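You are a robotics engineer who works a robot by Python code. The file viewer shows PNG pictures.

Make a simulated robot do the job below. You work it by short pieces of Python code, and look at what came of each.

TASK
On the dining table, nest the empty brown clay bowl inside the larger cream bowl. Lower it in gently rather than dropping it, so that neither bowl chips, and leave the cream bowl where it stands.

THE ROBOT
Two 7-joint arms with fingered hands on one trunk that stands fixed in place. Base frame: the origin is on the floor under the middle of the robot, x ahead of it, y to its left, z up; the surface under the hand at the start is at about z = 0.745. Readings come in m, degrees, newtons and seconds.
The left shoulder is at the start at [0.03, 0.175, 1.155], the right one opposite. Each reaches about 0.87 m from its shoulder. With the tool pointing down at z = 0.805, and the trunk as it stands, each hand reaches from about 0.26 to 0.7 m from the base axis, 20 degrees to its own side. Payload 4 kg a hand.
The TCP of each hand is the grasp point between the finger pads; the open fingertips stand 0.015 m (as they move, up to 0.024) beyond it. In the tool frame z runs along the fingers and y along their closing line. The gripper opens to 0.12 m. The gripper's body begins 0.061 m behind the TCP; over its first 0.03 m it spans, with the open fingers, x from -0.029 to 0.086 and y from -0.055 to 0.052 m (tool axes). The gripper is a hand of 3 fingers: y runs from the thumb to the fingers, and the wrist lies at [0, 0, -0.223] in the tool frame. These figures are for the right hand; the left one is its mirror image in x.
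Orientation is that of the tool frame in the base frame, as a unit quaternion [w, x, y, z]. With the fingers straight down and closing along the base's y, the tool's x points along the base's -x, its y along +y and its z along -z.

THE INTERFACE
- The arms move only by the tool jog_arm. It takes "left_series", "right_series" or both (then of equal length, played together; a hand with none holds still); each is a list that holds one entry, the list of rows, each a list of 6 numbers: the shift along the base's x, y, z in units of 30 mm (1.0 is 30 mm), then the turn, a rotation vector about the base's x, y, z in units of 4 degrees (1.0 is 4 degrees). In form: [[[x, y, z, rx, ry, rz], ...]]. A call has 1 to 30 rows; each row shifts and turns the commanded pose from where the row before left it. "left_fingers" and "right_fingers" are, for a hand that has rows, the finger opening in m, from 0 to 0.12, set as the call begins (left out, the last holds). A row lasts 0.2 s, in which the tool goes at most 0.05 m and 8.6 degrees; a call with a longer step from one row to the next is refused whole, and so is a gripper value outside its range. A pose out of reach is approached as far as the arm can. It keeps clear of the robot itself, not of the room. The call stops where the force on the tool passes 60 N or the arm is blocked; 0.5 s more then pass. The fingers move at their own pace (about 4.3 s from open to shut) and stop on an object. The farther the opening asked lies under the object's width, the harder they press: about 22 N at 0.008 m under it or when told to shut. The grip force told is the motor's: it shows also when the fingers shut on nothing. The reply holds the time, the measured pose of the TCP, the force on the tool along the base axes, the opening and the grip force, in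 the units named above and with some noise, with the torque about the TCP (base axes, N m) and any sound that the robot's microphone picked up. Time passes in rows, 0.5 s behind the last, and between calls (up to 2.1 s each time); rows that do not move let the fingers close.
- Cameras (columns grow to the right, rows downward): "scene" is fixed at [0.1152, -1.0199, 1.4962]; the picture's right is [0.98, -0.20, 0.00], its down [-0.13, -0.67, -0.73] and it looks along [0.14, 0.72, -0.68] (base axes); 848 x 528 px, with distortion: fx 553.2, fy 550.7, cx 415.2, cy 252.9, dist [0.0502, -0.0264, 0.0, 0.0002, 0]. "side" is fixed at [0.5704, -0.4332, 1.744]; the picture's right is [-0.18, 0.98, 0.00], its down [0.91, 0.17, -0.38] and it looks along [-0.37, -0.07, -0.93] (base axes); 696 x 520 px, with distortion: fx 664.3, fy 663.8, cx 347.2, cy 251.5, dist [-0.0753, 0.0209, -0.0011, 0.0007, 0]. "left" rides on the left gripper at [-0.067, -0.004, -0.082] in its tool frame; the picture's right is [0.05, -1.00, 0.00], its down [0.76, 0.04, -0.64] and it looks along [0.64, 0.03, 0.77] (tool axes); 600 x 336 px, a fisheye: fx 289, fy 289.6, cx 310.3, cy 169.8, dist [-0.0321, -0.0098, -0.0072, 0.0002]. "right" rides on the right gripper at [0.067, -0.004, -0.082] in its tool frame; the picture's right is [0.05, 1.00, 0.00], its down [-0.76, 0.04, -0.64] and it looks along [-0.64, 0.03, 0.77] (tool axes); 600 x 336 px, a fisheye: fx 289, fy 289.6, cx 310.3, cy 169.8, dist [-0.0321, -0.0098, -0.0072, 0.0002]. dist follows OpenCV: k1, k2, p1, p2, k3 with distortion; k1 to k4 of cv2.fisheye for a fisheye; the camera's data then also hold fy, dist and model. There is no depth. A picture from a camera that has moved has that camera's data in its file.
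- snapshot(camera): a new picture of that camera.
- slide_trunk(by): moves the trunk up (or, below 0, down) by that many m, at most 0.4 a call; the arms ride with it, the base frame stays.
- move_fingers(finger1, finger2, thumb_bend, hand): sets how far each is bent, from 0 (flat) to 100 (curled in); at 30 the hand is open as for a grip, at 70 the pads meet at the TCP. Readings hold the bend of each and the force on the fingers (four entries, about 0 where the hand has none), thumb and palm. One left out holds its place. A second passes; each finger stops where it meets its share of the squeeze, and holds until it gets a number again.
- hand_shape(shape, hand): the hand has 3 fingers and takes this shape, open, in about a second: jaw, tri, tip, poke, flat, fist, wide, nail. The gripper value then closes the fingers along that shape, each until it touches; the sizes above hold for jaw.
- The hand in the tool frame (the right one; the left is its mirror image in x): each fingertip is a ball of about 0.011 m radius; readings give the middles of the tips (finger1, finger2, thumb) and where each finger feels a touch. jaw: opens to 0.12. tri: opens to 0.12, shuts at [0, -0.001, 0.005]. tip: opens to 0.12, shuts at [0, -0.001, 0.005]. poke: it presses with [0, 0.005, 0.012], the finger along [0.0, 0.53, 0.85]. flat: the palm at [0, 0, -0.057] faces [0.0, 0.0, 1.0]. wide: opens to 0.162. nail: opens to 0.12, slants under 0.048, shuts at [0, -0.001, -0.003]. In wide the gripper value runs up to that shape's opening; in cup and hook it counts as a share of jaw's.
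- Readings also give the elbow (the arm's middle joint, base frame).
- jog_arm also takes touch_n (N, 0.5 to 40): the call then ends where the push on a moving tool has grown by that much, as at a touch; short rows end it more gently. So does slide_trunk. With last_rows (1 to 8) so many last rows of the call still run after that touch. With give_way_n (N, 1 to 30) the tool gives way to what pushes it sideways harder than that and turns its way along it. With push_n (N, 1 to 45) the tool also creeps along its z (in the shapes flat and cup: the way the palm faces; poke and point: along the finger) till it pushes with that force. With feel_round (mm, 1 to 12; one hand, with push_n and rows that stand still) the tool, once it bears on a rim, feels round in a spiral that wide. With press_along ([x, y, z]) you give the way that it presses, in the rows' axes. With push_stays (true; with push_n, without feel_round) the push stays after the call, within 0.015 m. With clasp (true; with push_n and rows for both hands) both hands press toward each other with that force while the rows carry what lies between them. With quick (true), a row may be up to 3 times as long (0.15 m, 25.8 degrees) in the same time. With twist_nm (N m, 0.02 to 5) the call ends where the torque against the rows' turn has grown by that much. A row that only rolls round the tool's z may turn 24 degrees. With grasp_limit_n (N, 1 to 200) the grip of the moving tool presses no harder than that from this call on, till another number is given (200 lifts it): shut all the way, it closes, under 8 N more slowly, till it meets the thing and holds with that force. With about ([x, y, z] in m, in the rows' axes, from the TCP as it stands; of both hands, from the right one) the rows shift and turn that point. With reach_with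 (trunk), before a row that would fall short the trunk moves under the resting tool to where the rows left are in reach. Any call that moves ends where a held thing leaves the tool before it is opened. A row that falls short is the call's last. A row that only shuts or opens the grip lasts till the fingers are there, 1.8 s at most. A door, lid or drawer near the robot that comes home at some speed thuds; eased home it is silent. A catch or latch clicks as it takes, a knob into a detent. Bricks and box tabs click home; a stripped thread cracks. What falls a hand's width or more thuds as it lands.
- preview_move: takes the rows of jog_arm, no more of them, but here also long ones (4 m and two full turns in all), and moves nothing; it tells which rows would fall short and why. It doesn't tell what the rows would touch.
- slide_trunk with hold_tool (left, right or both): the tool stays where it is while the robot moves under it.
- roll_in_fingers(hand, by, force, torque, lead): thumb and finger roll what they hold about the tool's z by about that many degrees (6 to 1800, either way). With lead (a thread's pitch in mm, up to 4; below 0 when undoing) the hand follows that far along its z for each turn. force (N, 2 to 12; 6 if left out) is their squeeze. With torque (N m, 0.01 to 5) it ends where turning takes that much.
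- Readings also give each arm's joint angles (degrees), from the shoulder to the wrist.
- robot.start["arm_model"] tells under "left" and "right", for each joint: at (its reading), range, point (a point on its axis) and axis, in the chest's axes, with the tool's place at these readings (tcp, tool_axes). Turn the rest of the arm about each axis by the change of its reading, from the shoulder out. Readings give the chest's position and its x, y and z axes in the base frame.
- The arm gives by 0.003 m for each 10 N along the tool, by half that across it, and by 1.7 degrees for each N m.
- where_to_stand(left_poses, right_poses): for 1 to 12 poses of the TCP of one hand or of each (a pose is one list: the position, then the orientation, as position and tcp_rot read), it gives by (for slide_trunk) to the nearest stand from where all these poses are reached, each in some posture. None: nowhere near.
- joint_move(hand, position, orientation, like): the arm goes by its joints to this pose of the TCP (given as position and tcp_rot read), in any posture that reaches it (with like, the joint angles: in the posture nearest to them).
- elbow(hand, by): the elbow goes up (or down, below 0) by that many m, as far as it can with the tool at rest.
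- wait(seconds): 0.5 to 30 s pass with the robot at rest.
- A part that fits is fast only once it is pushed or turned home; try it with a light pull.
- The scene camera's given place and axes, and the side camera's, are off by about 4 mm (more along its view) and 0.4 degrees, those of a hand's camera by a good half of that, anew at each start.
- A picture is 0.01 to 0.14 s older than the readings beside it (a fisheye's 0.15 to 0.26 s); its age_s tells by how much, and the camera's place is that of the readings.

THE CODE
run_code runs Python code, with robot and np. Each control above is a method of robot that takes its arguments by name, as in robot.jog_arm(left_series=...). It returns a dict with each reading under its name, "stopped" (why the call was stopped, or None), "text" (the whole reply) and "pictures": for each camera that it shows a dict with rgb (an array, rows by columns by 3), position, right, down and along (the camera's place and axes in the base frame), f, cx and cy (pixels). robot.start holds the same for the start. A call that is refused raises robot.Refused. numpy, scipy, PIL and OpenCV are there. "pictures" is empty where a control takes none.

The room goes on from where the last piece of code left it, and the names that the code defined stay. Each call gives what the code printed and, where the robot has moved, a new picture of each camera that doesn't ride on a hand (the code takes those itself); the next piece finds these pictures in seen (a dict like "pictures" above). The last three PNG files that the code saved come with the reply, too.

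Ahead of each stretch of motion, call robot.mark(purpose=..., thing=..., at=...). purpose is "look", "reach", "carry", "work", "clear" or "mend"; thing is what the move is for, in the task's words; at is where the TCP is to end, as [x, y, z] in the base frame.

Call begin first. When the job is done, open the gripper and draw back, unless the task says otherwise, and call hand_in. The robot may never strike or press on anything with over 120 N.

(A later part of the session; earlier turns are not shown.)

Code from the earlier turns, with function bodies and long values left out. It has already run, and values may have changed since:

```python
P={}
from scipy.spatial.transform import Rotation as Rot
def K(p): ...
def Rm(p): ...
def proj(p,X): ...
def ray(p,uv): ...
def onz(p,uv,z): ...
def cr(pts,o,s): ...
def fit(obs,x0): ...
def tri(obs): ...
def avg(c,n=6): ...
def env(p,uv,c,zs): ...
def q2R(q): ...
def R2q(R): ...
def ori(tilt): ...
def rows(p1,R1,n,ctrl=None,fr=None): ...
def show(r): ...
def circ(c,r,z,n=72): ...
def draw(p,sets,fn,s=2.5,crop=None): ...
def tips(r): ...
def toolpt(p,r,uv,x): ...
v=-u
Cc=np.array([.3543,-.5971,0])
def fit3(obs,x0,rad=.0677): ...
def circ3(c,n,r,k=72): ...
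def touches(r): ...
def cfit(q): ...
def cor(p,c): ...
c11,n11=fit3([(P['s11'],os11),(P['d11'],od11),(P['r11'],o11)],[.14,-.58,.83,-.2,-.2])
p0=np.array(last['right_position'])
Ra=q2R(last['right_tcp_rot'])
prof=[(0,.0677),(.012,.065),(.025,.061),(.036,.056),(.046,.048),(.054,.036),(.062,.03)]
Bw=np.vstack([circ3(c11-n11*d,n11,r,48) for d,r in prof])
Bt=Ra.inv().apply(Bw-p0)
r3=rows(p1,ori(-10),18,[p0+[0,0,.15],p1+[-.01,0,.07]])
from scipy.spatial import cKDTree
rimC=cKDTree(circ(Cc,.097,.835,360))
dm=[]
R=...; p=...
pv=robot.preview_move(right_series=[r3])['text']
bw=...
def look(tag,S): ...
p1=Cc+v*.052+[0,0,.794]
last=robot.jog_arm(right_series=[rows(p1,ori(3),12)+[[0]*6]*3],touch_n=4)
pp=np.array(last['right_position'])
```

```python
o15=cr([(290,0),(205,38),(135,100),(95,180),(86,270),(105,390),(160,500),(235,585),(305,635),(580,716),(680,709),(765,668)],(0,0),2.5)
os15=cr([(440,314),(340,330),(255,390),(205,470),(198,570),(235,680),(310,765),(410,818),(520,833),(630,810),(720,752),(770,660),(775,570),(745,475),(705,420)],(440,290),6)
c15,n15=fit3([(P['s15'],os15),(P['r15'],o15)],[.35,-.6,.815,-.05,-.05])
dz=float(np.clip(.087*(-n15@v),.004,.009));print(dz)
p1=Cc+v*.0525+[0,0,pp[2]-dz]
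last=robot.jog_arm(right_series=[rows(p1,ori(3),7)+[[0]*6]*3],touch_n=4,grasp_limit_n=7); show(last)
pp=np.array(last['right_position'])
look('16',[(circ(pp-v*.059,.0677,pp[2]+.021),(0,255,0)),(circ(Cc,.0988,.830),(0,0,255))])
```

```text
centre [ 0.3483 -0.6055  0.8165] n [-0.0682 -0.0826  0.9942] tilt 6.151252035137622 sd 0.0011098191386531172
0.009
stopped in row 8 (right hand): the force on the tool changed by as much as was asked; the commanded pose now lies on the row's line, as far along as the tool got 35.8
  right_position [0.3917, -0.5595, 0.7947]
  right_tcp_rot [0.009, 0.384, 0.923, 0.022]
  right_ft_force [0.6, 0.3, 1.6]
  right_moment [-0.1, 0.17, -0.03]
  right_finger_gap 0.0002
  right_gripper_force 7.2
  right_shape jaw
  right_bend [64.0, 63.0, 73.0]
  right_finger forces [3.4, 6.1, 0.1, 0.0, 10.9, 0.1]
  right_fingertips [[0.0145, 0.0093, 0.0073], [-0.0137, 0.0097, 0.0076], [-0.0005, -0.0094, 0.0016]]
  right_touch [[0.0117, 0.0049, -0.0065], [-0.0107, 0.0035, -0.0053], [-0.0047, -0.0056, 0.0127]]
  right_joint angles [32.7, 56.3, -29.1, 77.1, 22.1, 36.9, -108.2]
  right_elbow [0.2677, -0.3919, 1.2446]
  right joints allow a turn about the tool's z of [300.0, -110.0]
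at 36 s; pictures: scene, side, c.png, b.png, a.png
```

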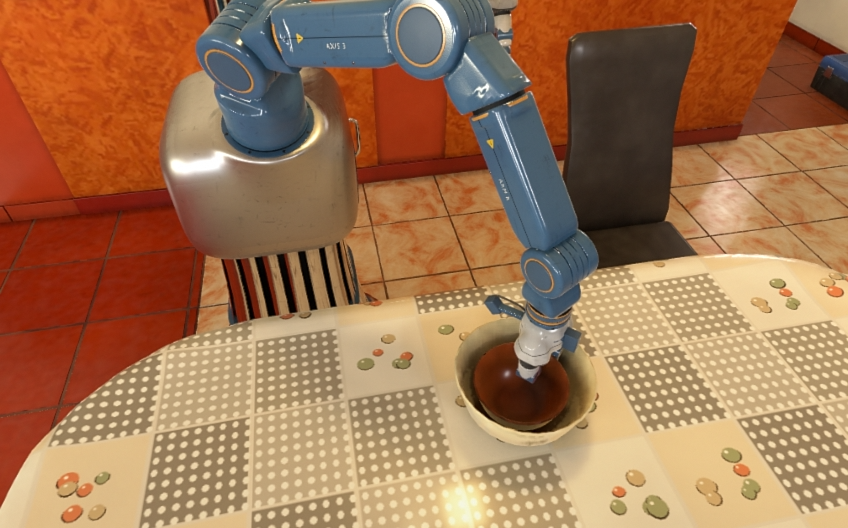

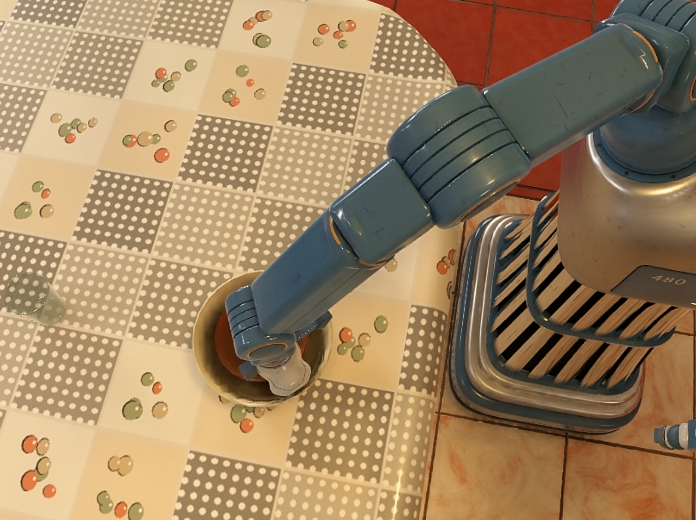

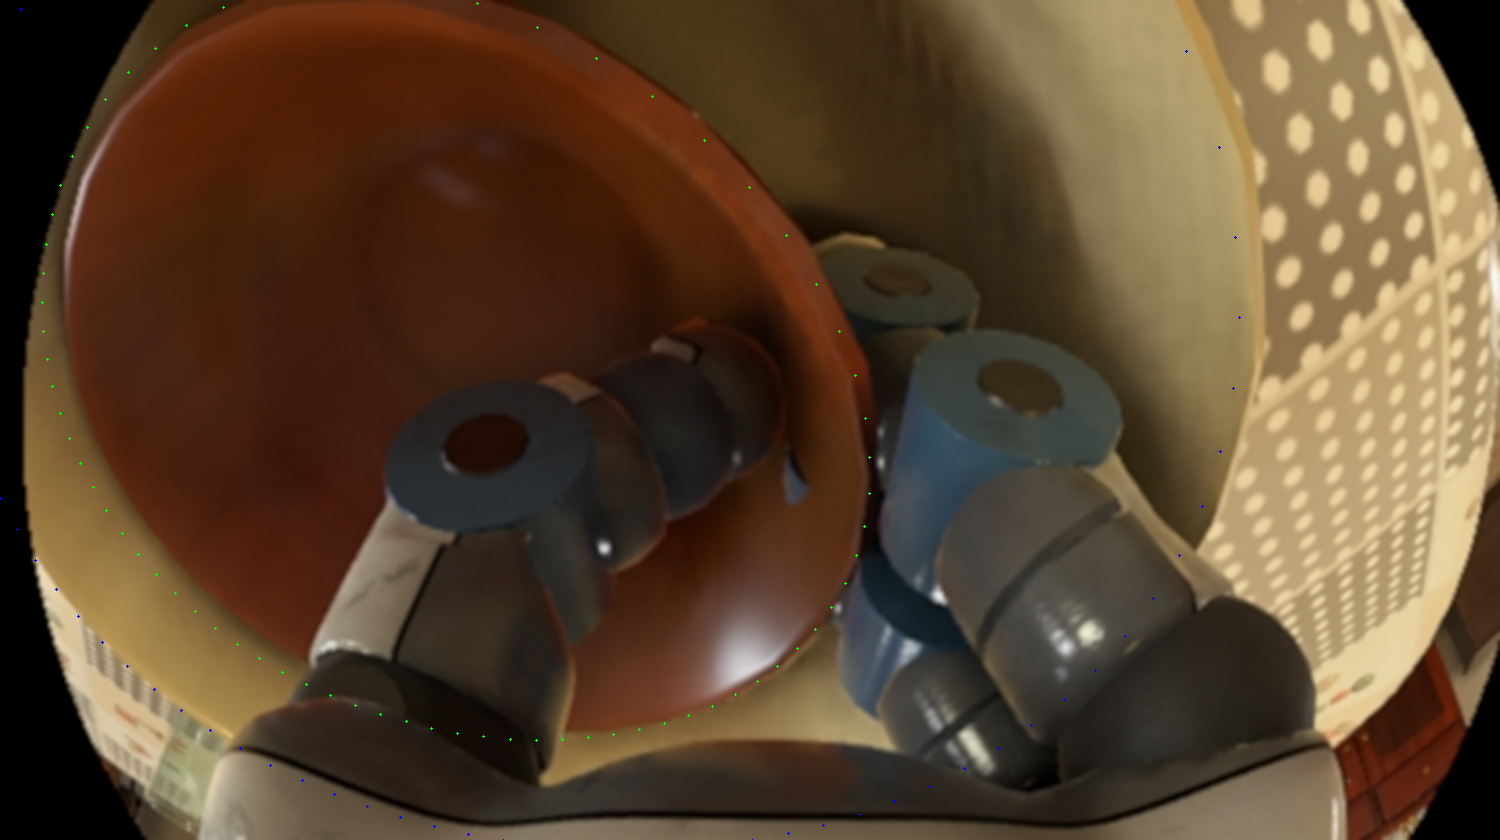

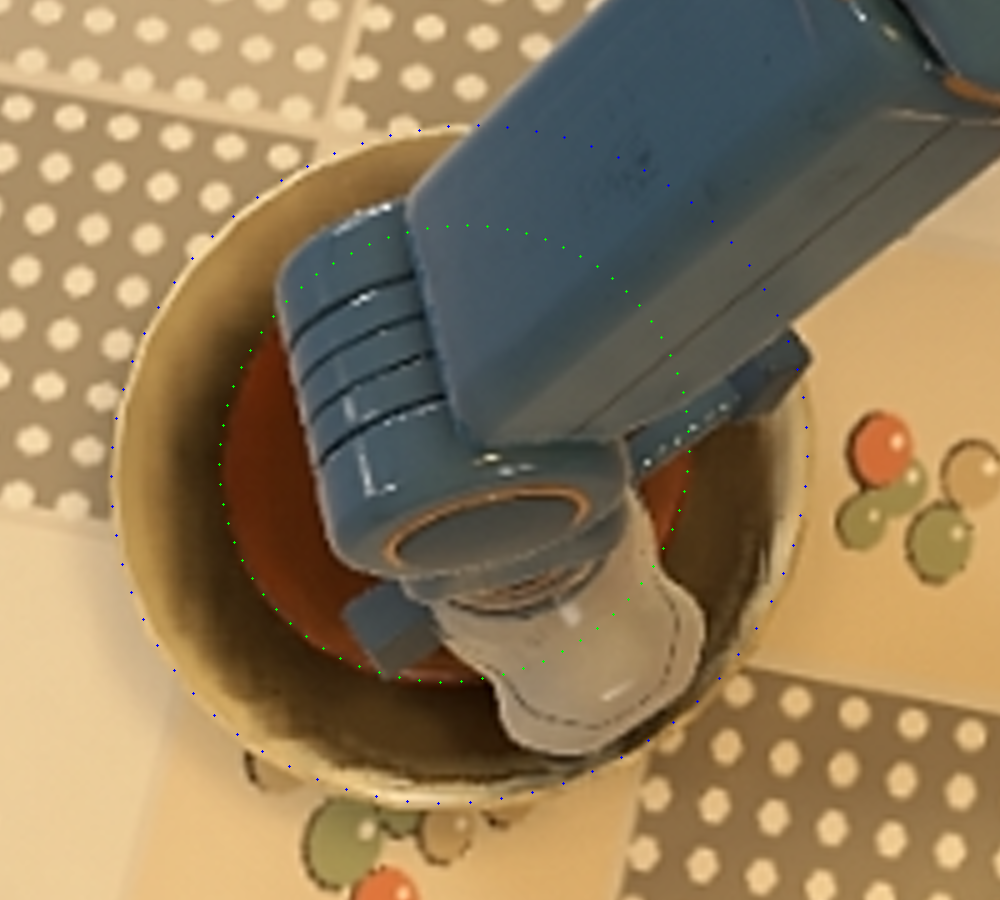

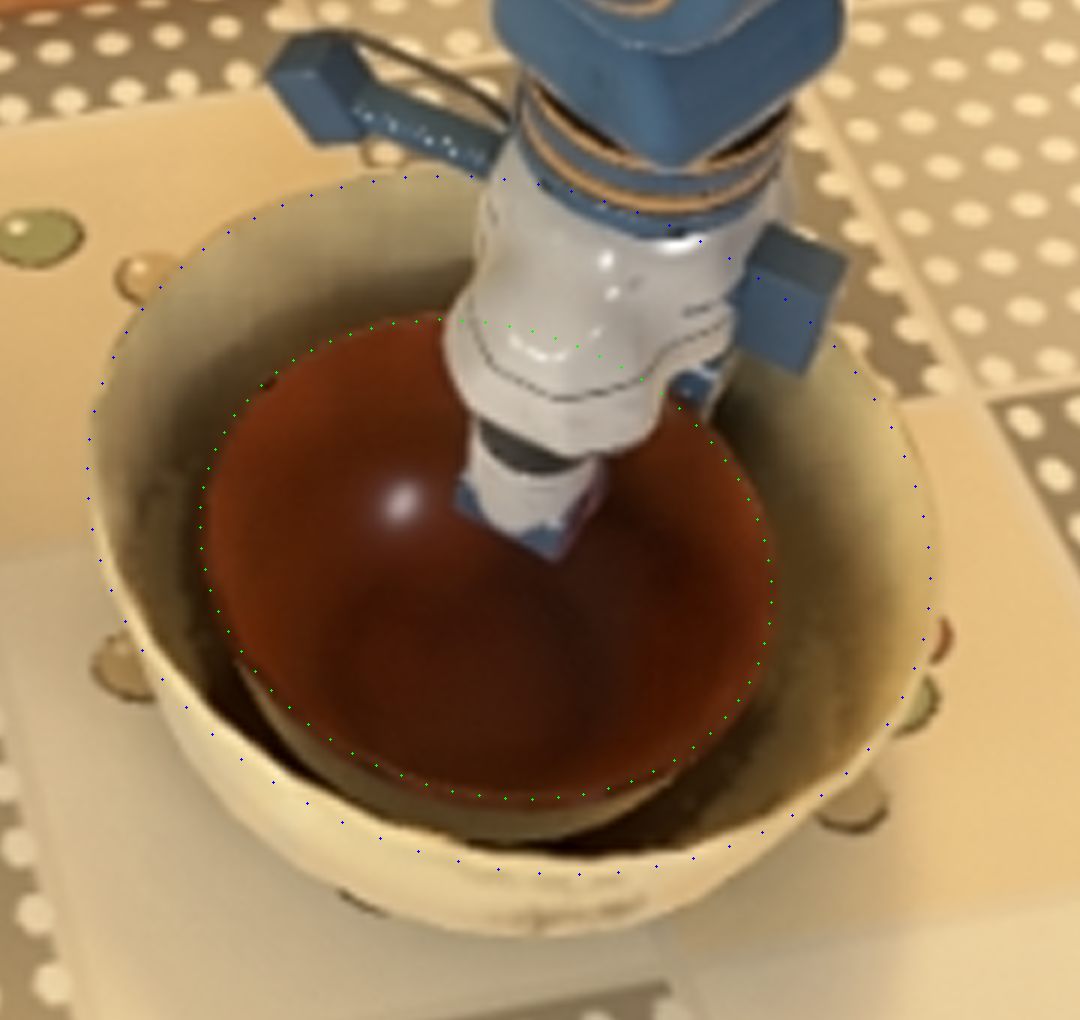

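```python
pend=pp+v*.02+[0,0.04,.20]
robot.mark(purpose='clear',thing='brown clay bowl',at=pend.tolist())
last=robot.move_fingers(thumb_bend=58,hand='right'); show(last)
look('17',[(circ(pp-v*.059,.0677,pp[2]+.021),(0,255,0)),(circ(Cc,.0988,.830),(0,0,255))])
```

```text
None 37.1
  right_position [0.3909, -0.5597, 0.7933]
  right_tcp_rot [0.011, 0.382, 0.924, 0.025]
  right_ft_force [0.6, 0.1, 0.0]
  right_mean force [0.37, 0.35, 0.5]
  right_moment [0.02, 0.04, -0.01]
  right_finger_gap 0.0161
  right_gripper_force 0.1
  right_shape fingers
  right_bend [65.0, 64.0, 65.0]
  right_finger forces [0.1, 0.1, 0.0, 0.0, 0.1, 0.0]
  right_fingertips [[0.0145, 0.0093, 0.0073], [-0.0145, 0.0107, 0.0087], [0.0003, -0.017, 0.0024]]
  right_joint angles [33.1, 56.3, -28.8, 77.0, 22.3, 36.9, -108.6]
  right_elbow [0.2669, -0.3922, 1.2424]
at 37 s; pictures: scene, side, c.png, b.png, a.png
```

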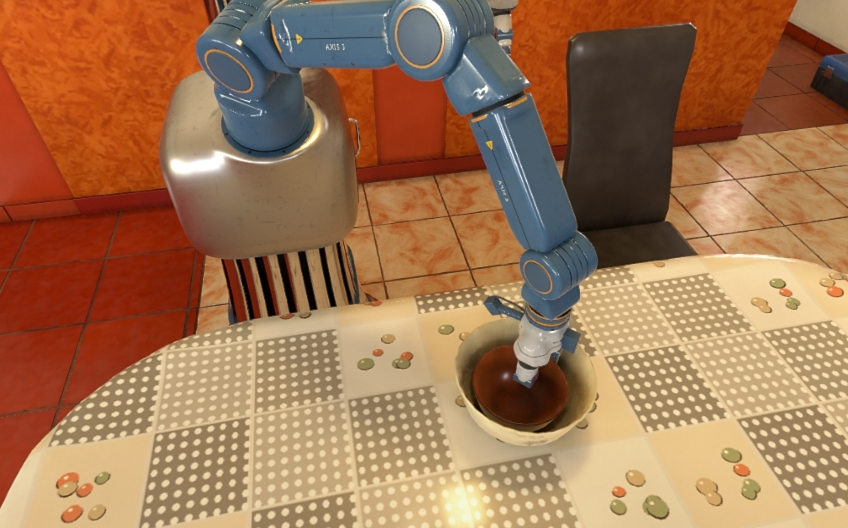

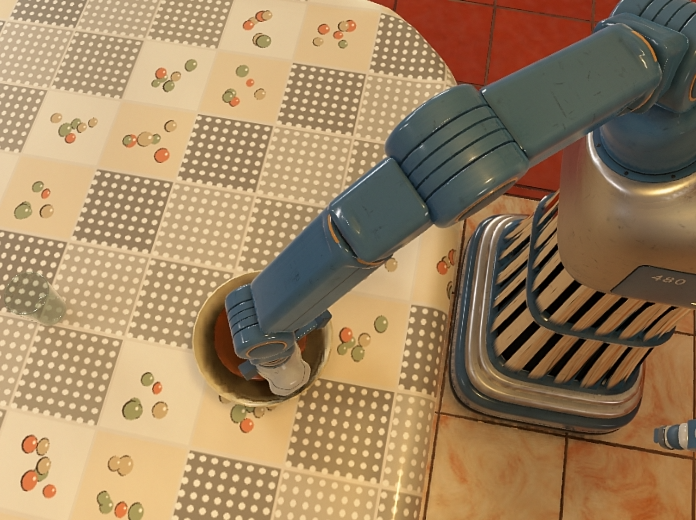

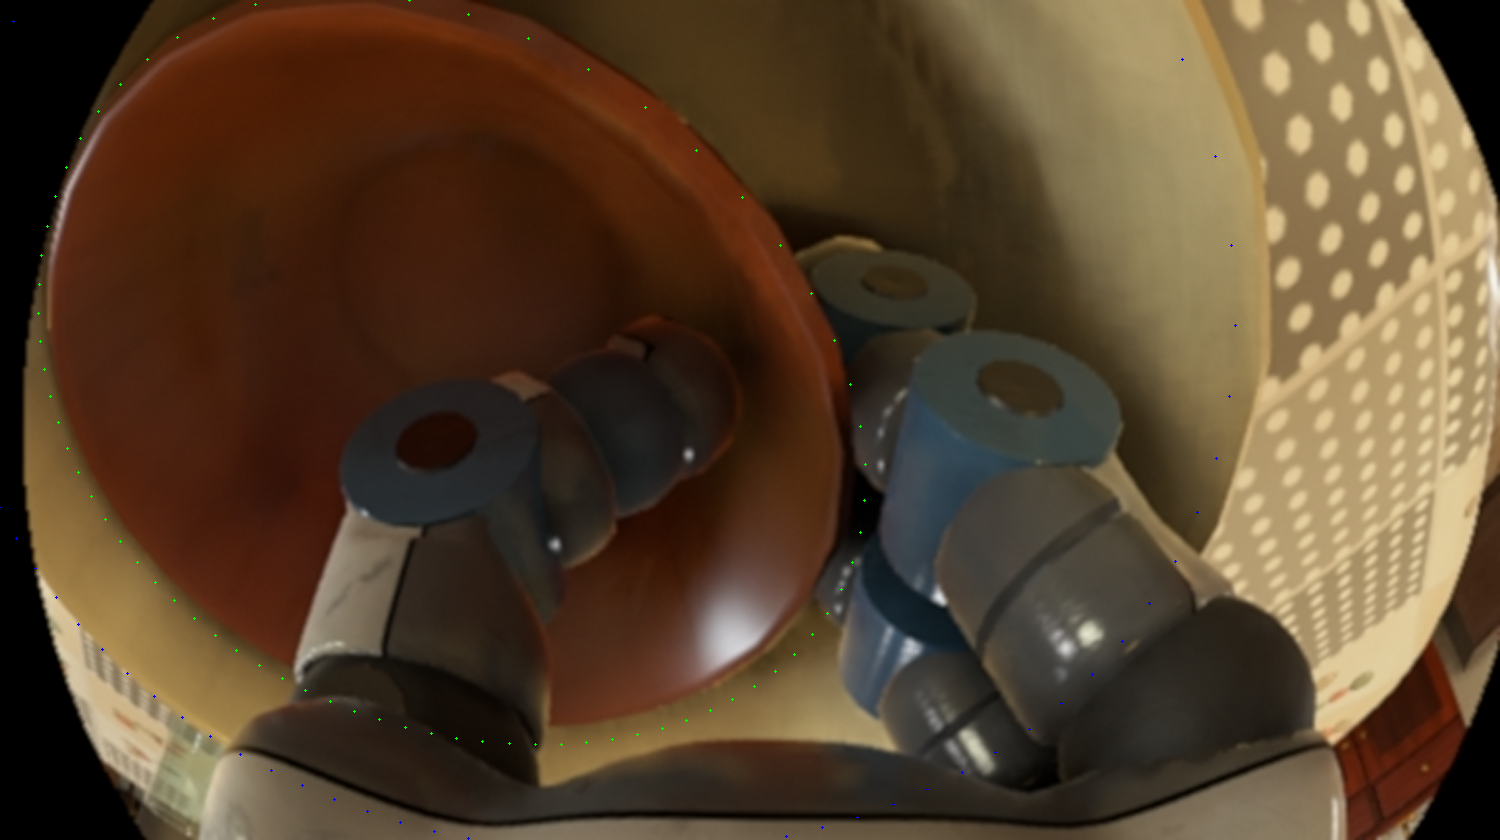

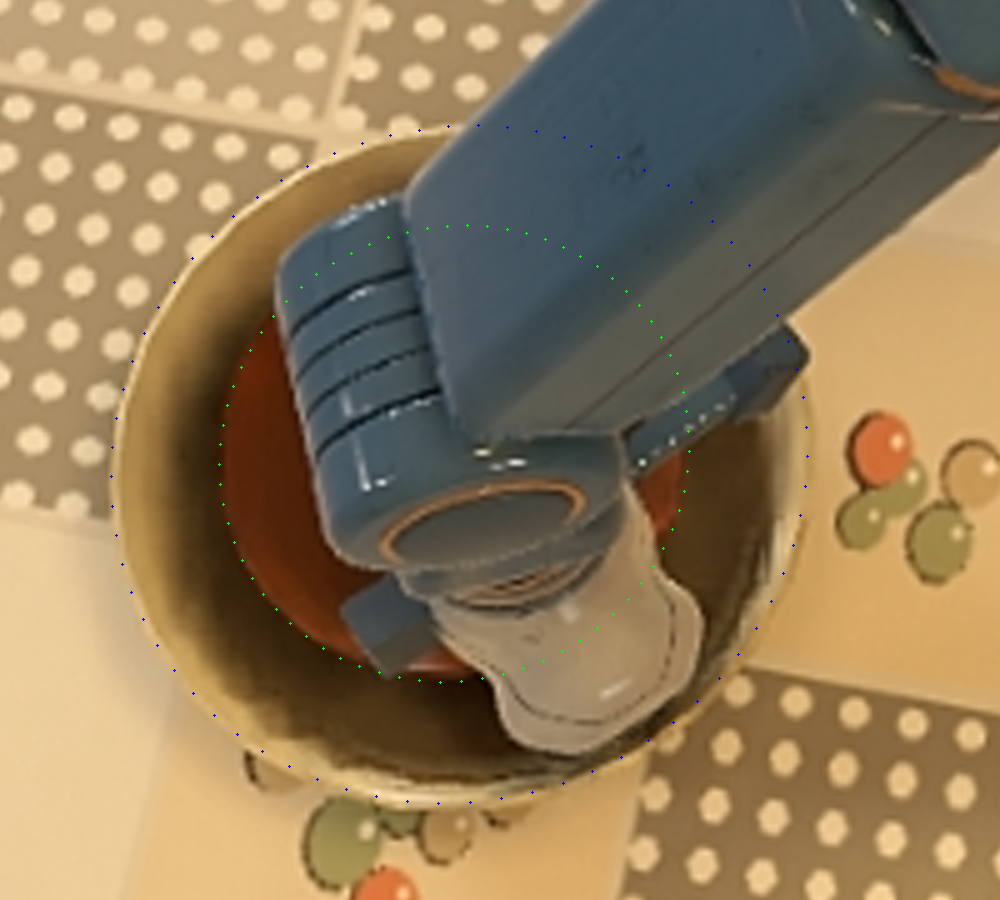

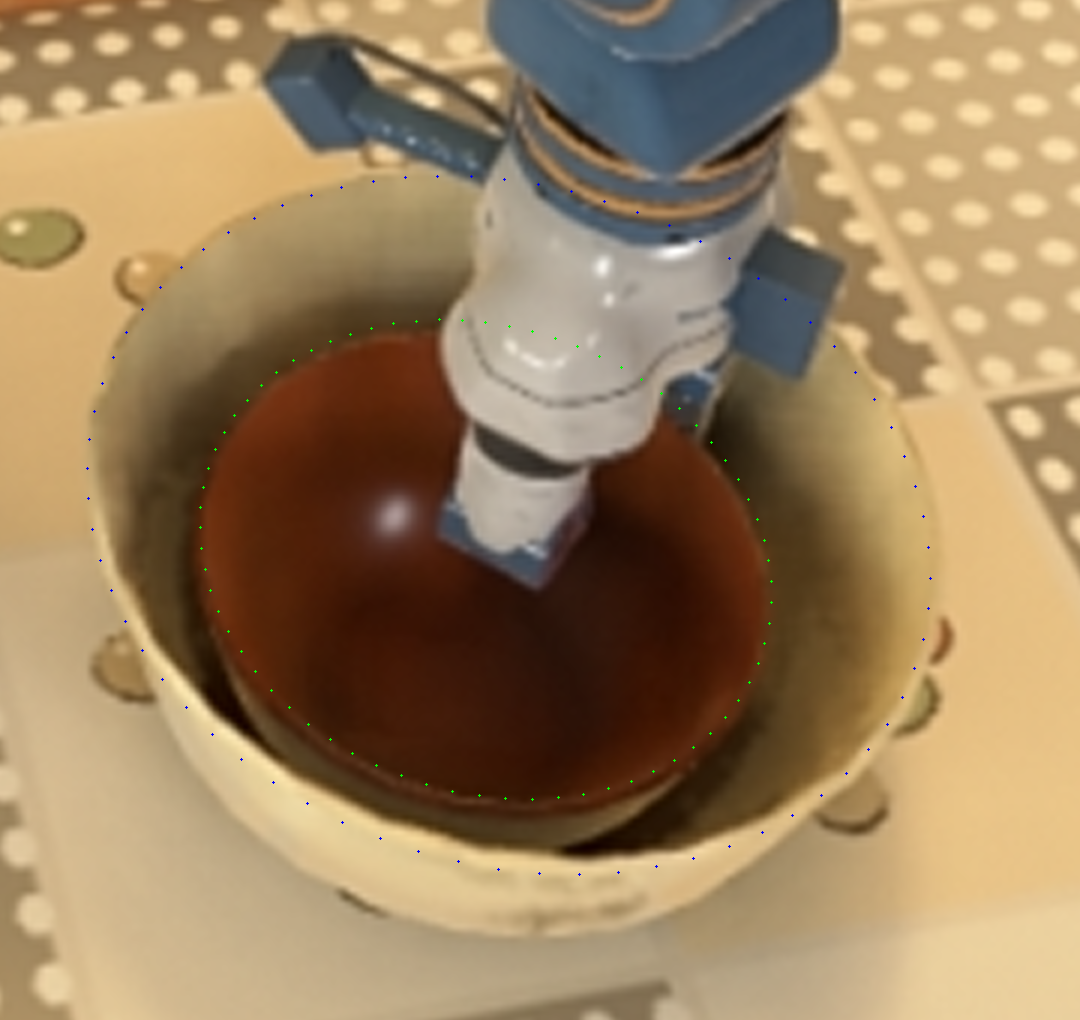

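```python
p0=np.array(last['right_position'])
last=robot.jog_arm(right_series=[rows(p0+v*.010+[0,0,.08],None,11,[p0+v*.011+[0,0,.036]])]); show(last)
if last['stopped'] is None and max(last['right_finger forces'])<1:
    p0=np.array(last['right_position'])
    last=robot.jog_arm(right_series=[rows(pend,ori(0),15,[p0+[0,0,.06]])],right_fingers=0.12,grasp_limit_n=200); show(last)
look('18',[(circ(Cc,.0988,.830),(0,0,255))])
print([l for l in last['text'].split('\n') if not l.startswith(('left','right'))])
```

```text
None 39.8
  right_position [0.398, -0.5536, 0.8718]
  right_tcp_rot [0.01, 0.382, 0.924, 0.025]
  right_ft_force [0.6, 0.3, 0.1]
  right_moment [0.0, -0.01, -0.01]
  right_finger_gap 0.0291
  right_gripper_force 0.0
  right_shape fingers
  right_bend [65.0, 64.0, 57.0]
  right_finger forces [0.0, 0.0, 0.0, 0.1, 0.0, 0.0]
  right_fingertips [[0.0145, 0.0093, 0.0073], [-0.0145, 0.0107, 0.0087], [0.0004, -0.0312, 0.003]]
  right_joint angles [27.2, 46.7, -31.8, 81.7, 18.3, 42.2, -104.8]
  right_elbow [0.2549, -0.3757, 1.3026]
  right joints allow a turn about the tool's z of [300.0, -110.0]
None 43.2
  right_position [0.407, -0.5042, 0.9942]
  right_tcp_rot [0.0, 0.383, 0.924, 0.0]
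  right_ft_force [-0.3, -0.1, -0.5]
  right_moment [0.03, -0.01, 0.02]
  right_finger_gap 0.1194
  right_gripper_force 0.2
  right_shape jaw
  right_bend [30.0, 30.0, 28.0]
  right_finger forces [0.1, 0.0, 0.0, 0.1, 0.1, 0.1]
  right_fingertips [[0.0149, 0.0704, 0.0053], [-0.0154, 0.0701, 0.0049], [0.0007, -0.0726, 0.0025]]
  right_joint angles [8.5, 32.6, -41.8, 90.1, 8.5, 50.5, -92.3]
  right_elbow [0.2261, -0.3157, 1.385]
  right joints allow a turn about the tool's z of [300.0, -100.0]
['t: 43.2', 'trunk travel left (down, up): [-0.217, 0.323]', 'chest position: [0.0008, -0.0, 1.1545]', 'chest axes: [[1.0, 0.0, -0.0004], [0.0, 1.0, 0.0], [0.0004, 0.0, 1.0]]']
at 43 s; pictures: scene, side, c.png, b.png, a.png
```

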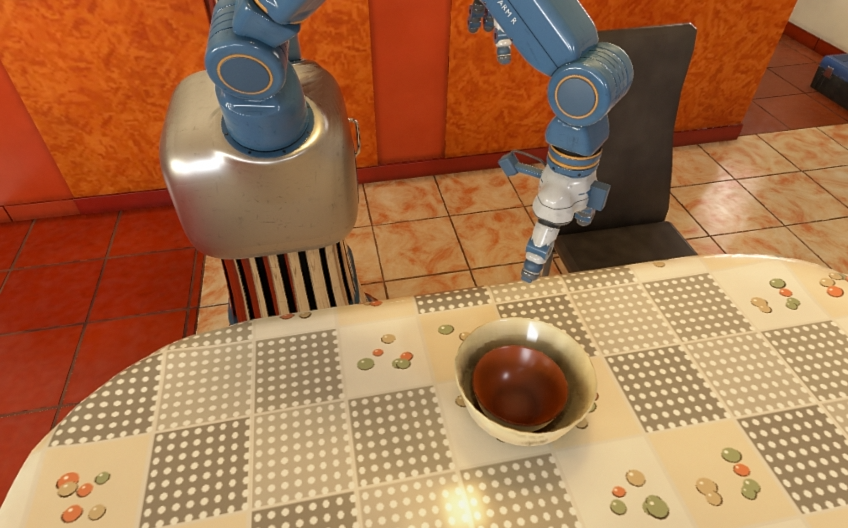

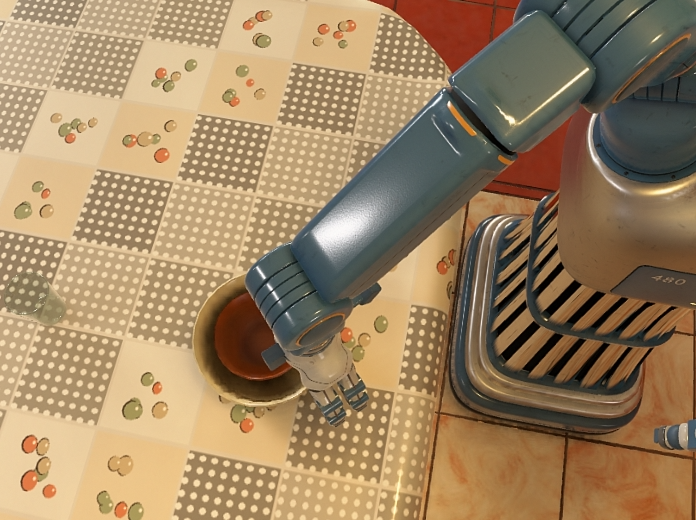

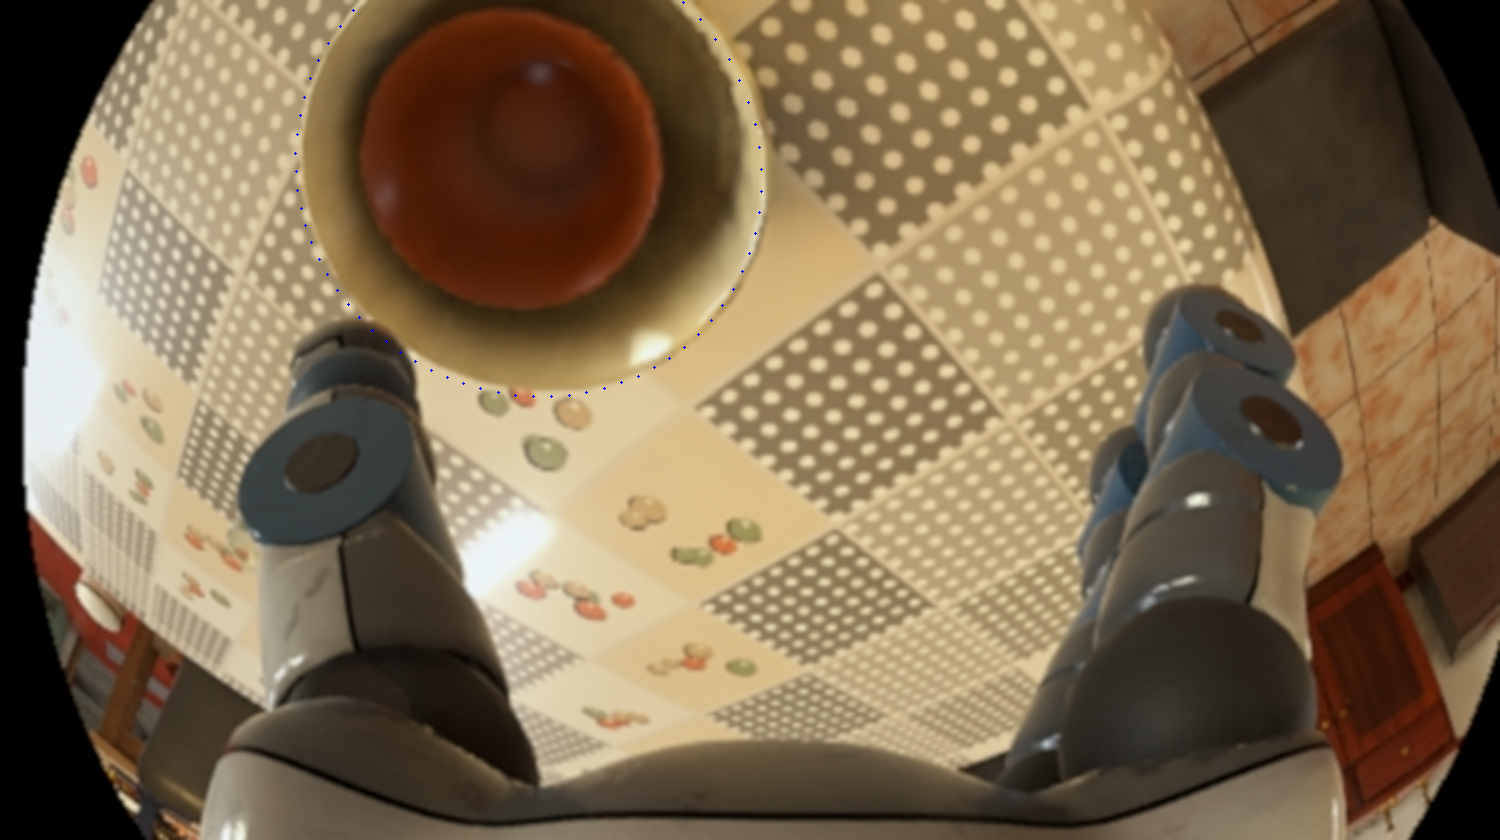

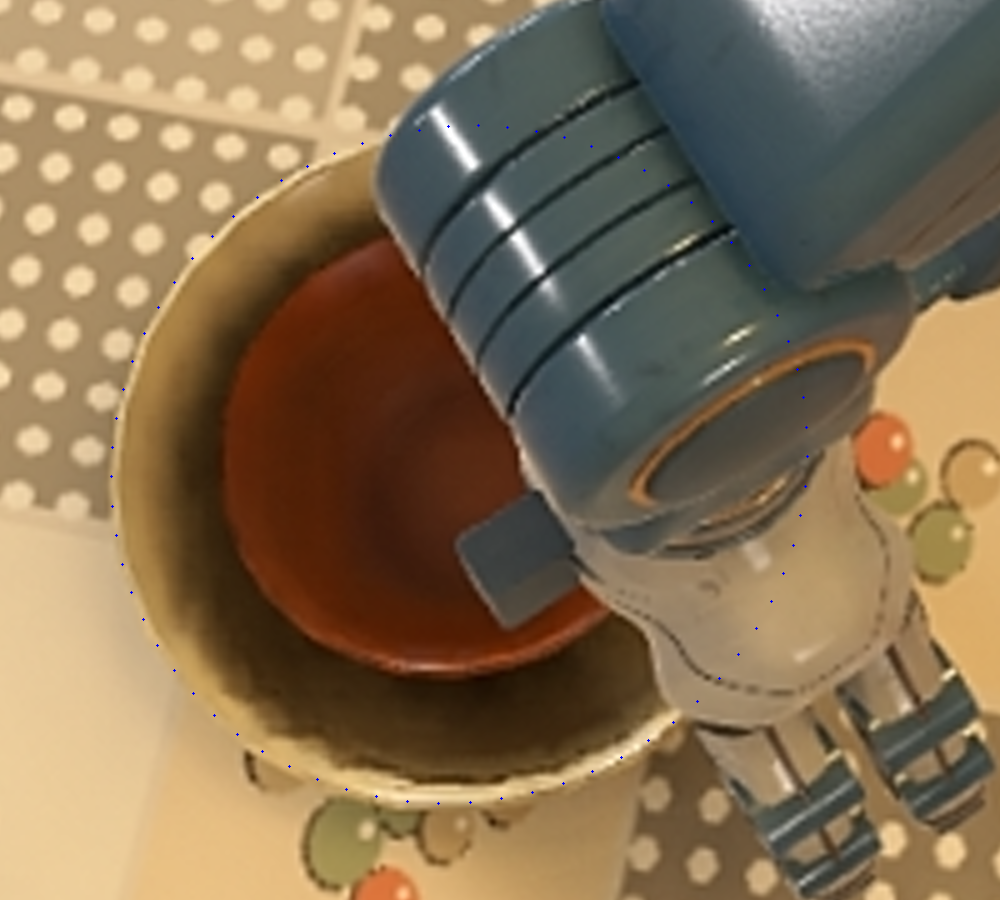

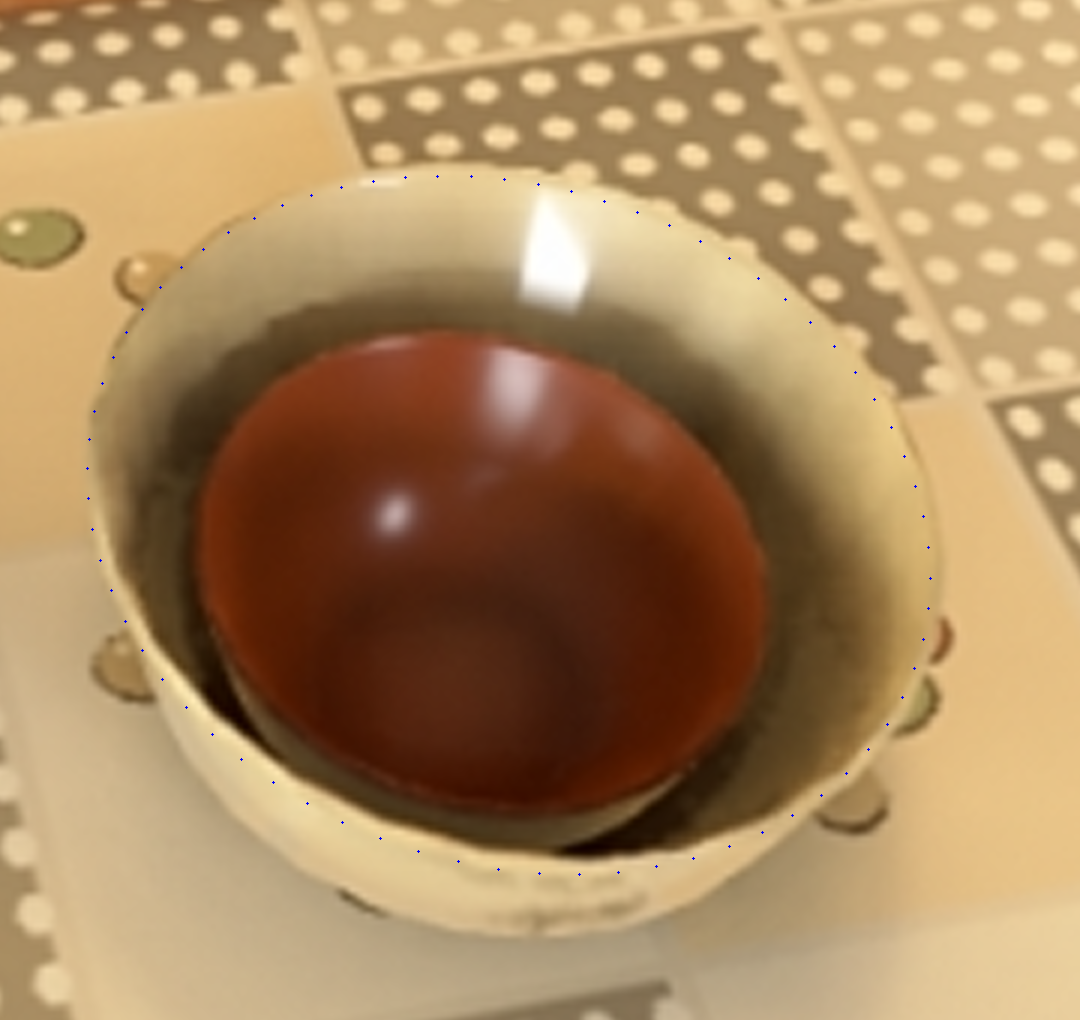

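Request:
hand_in()

```text
Handed in.
```

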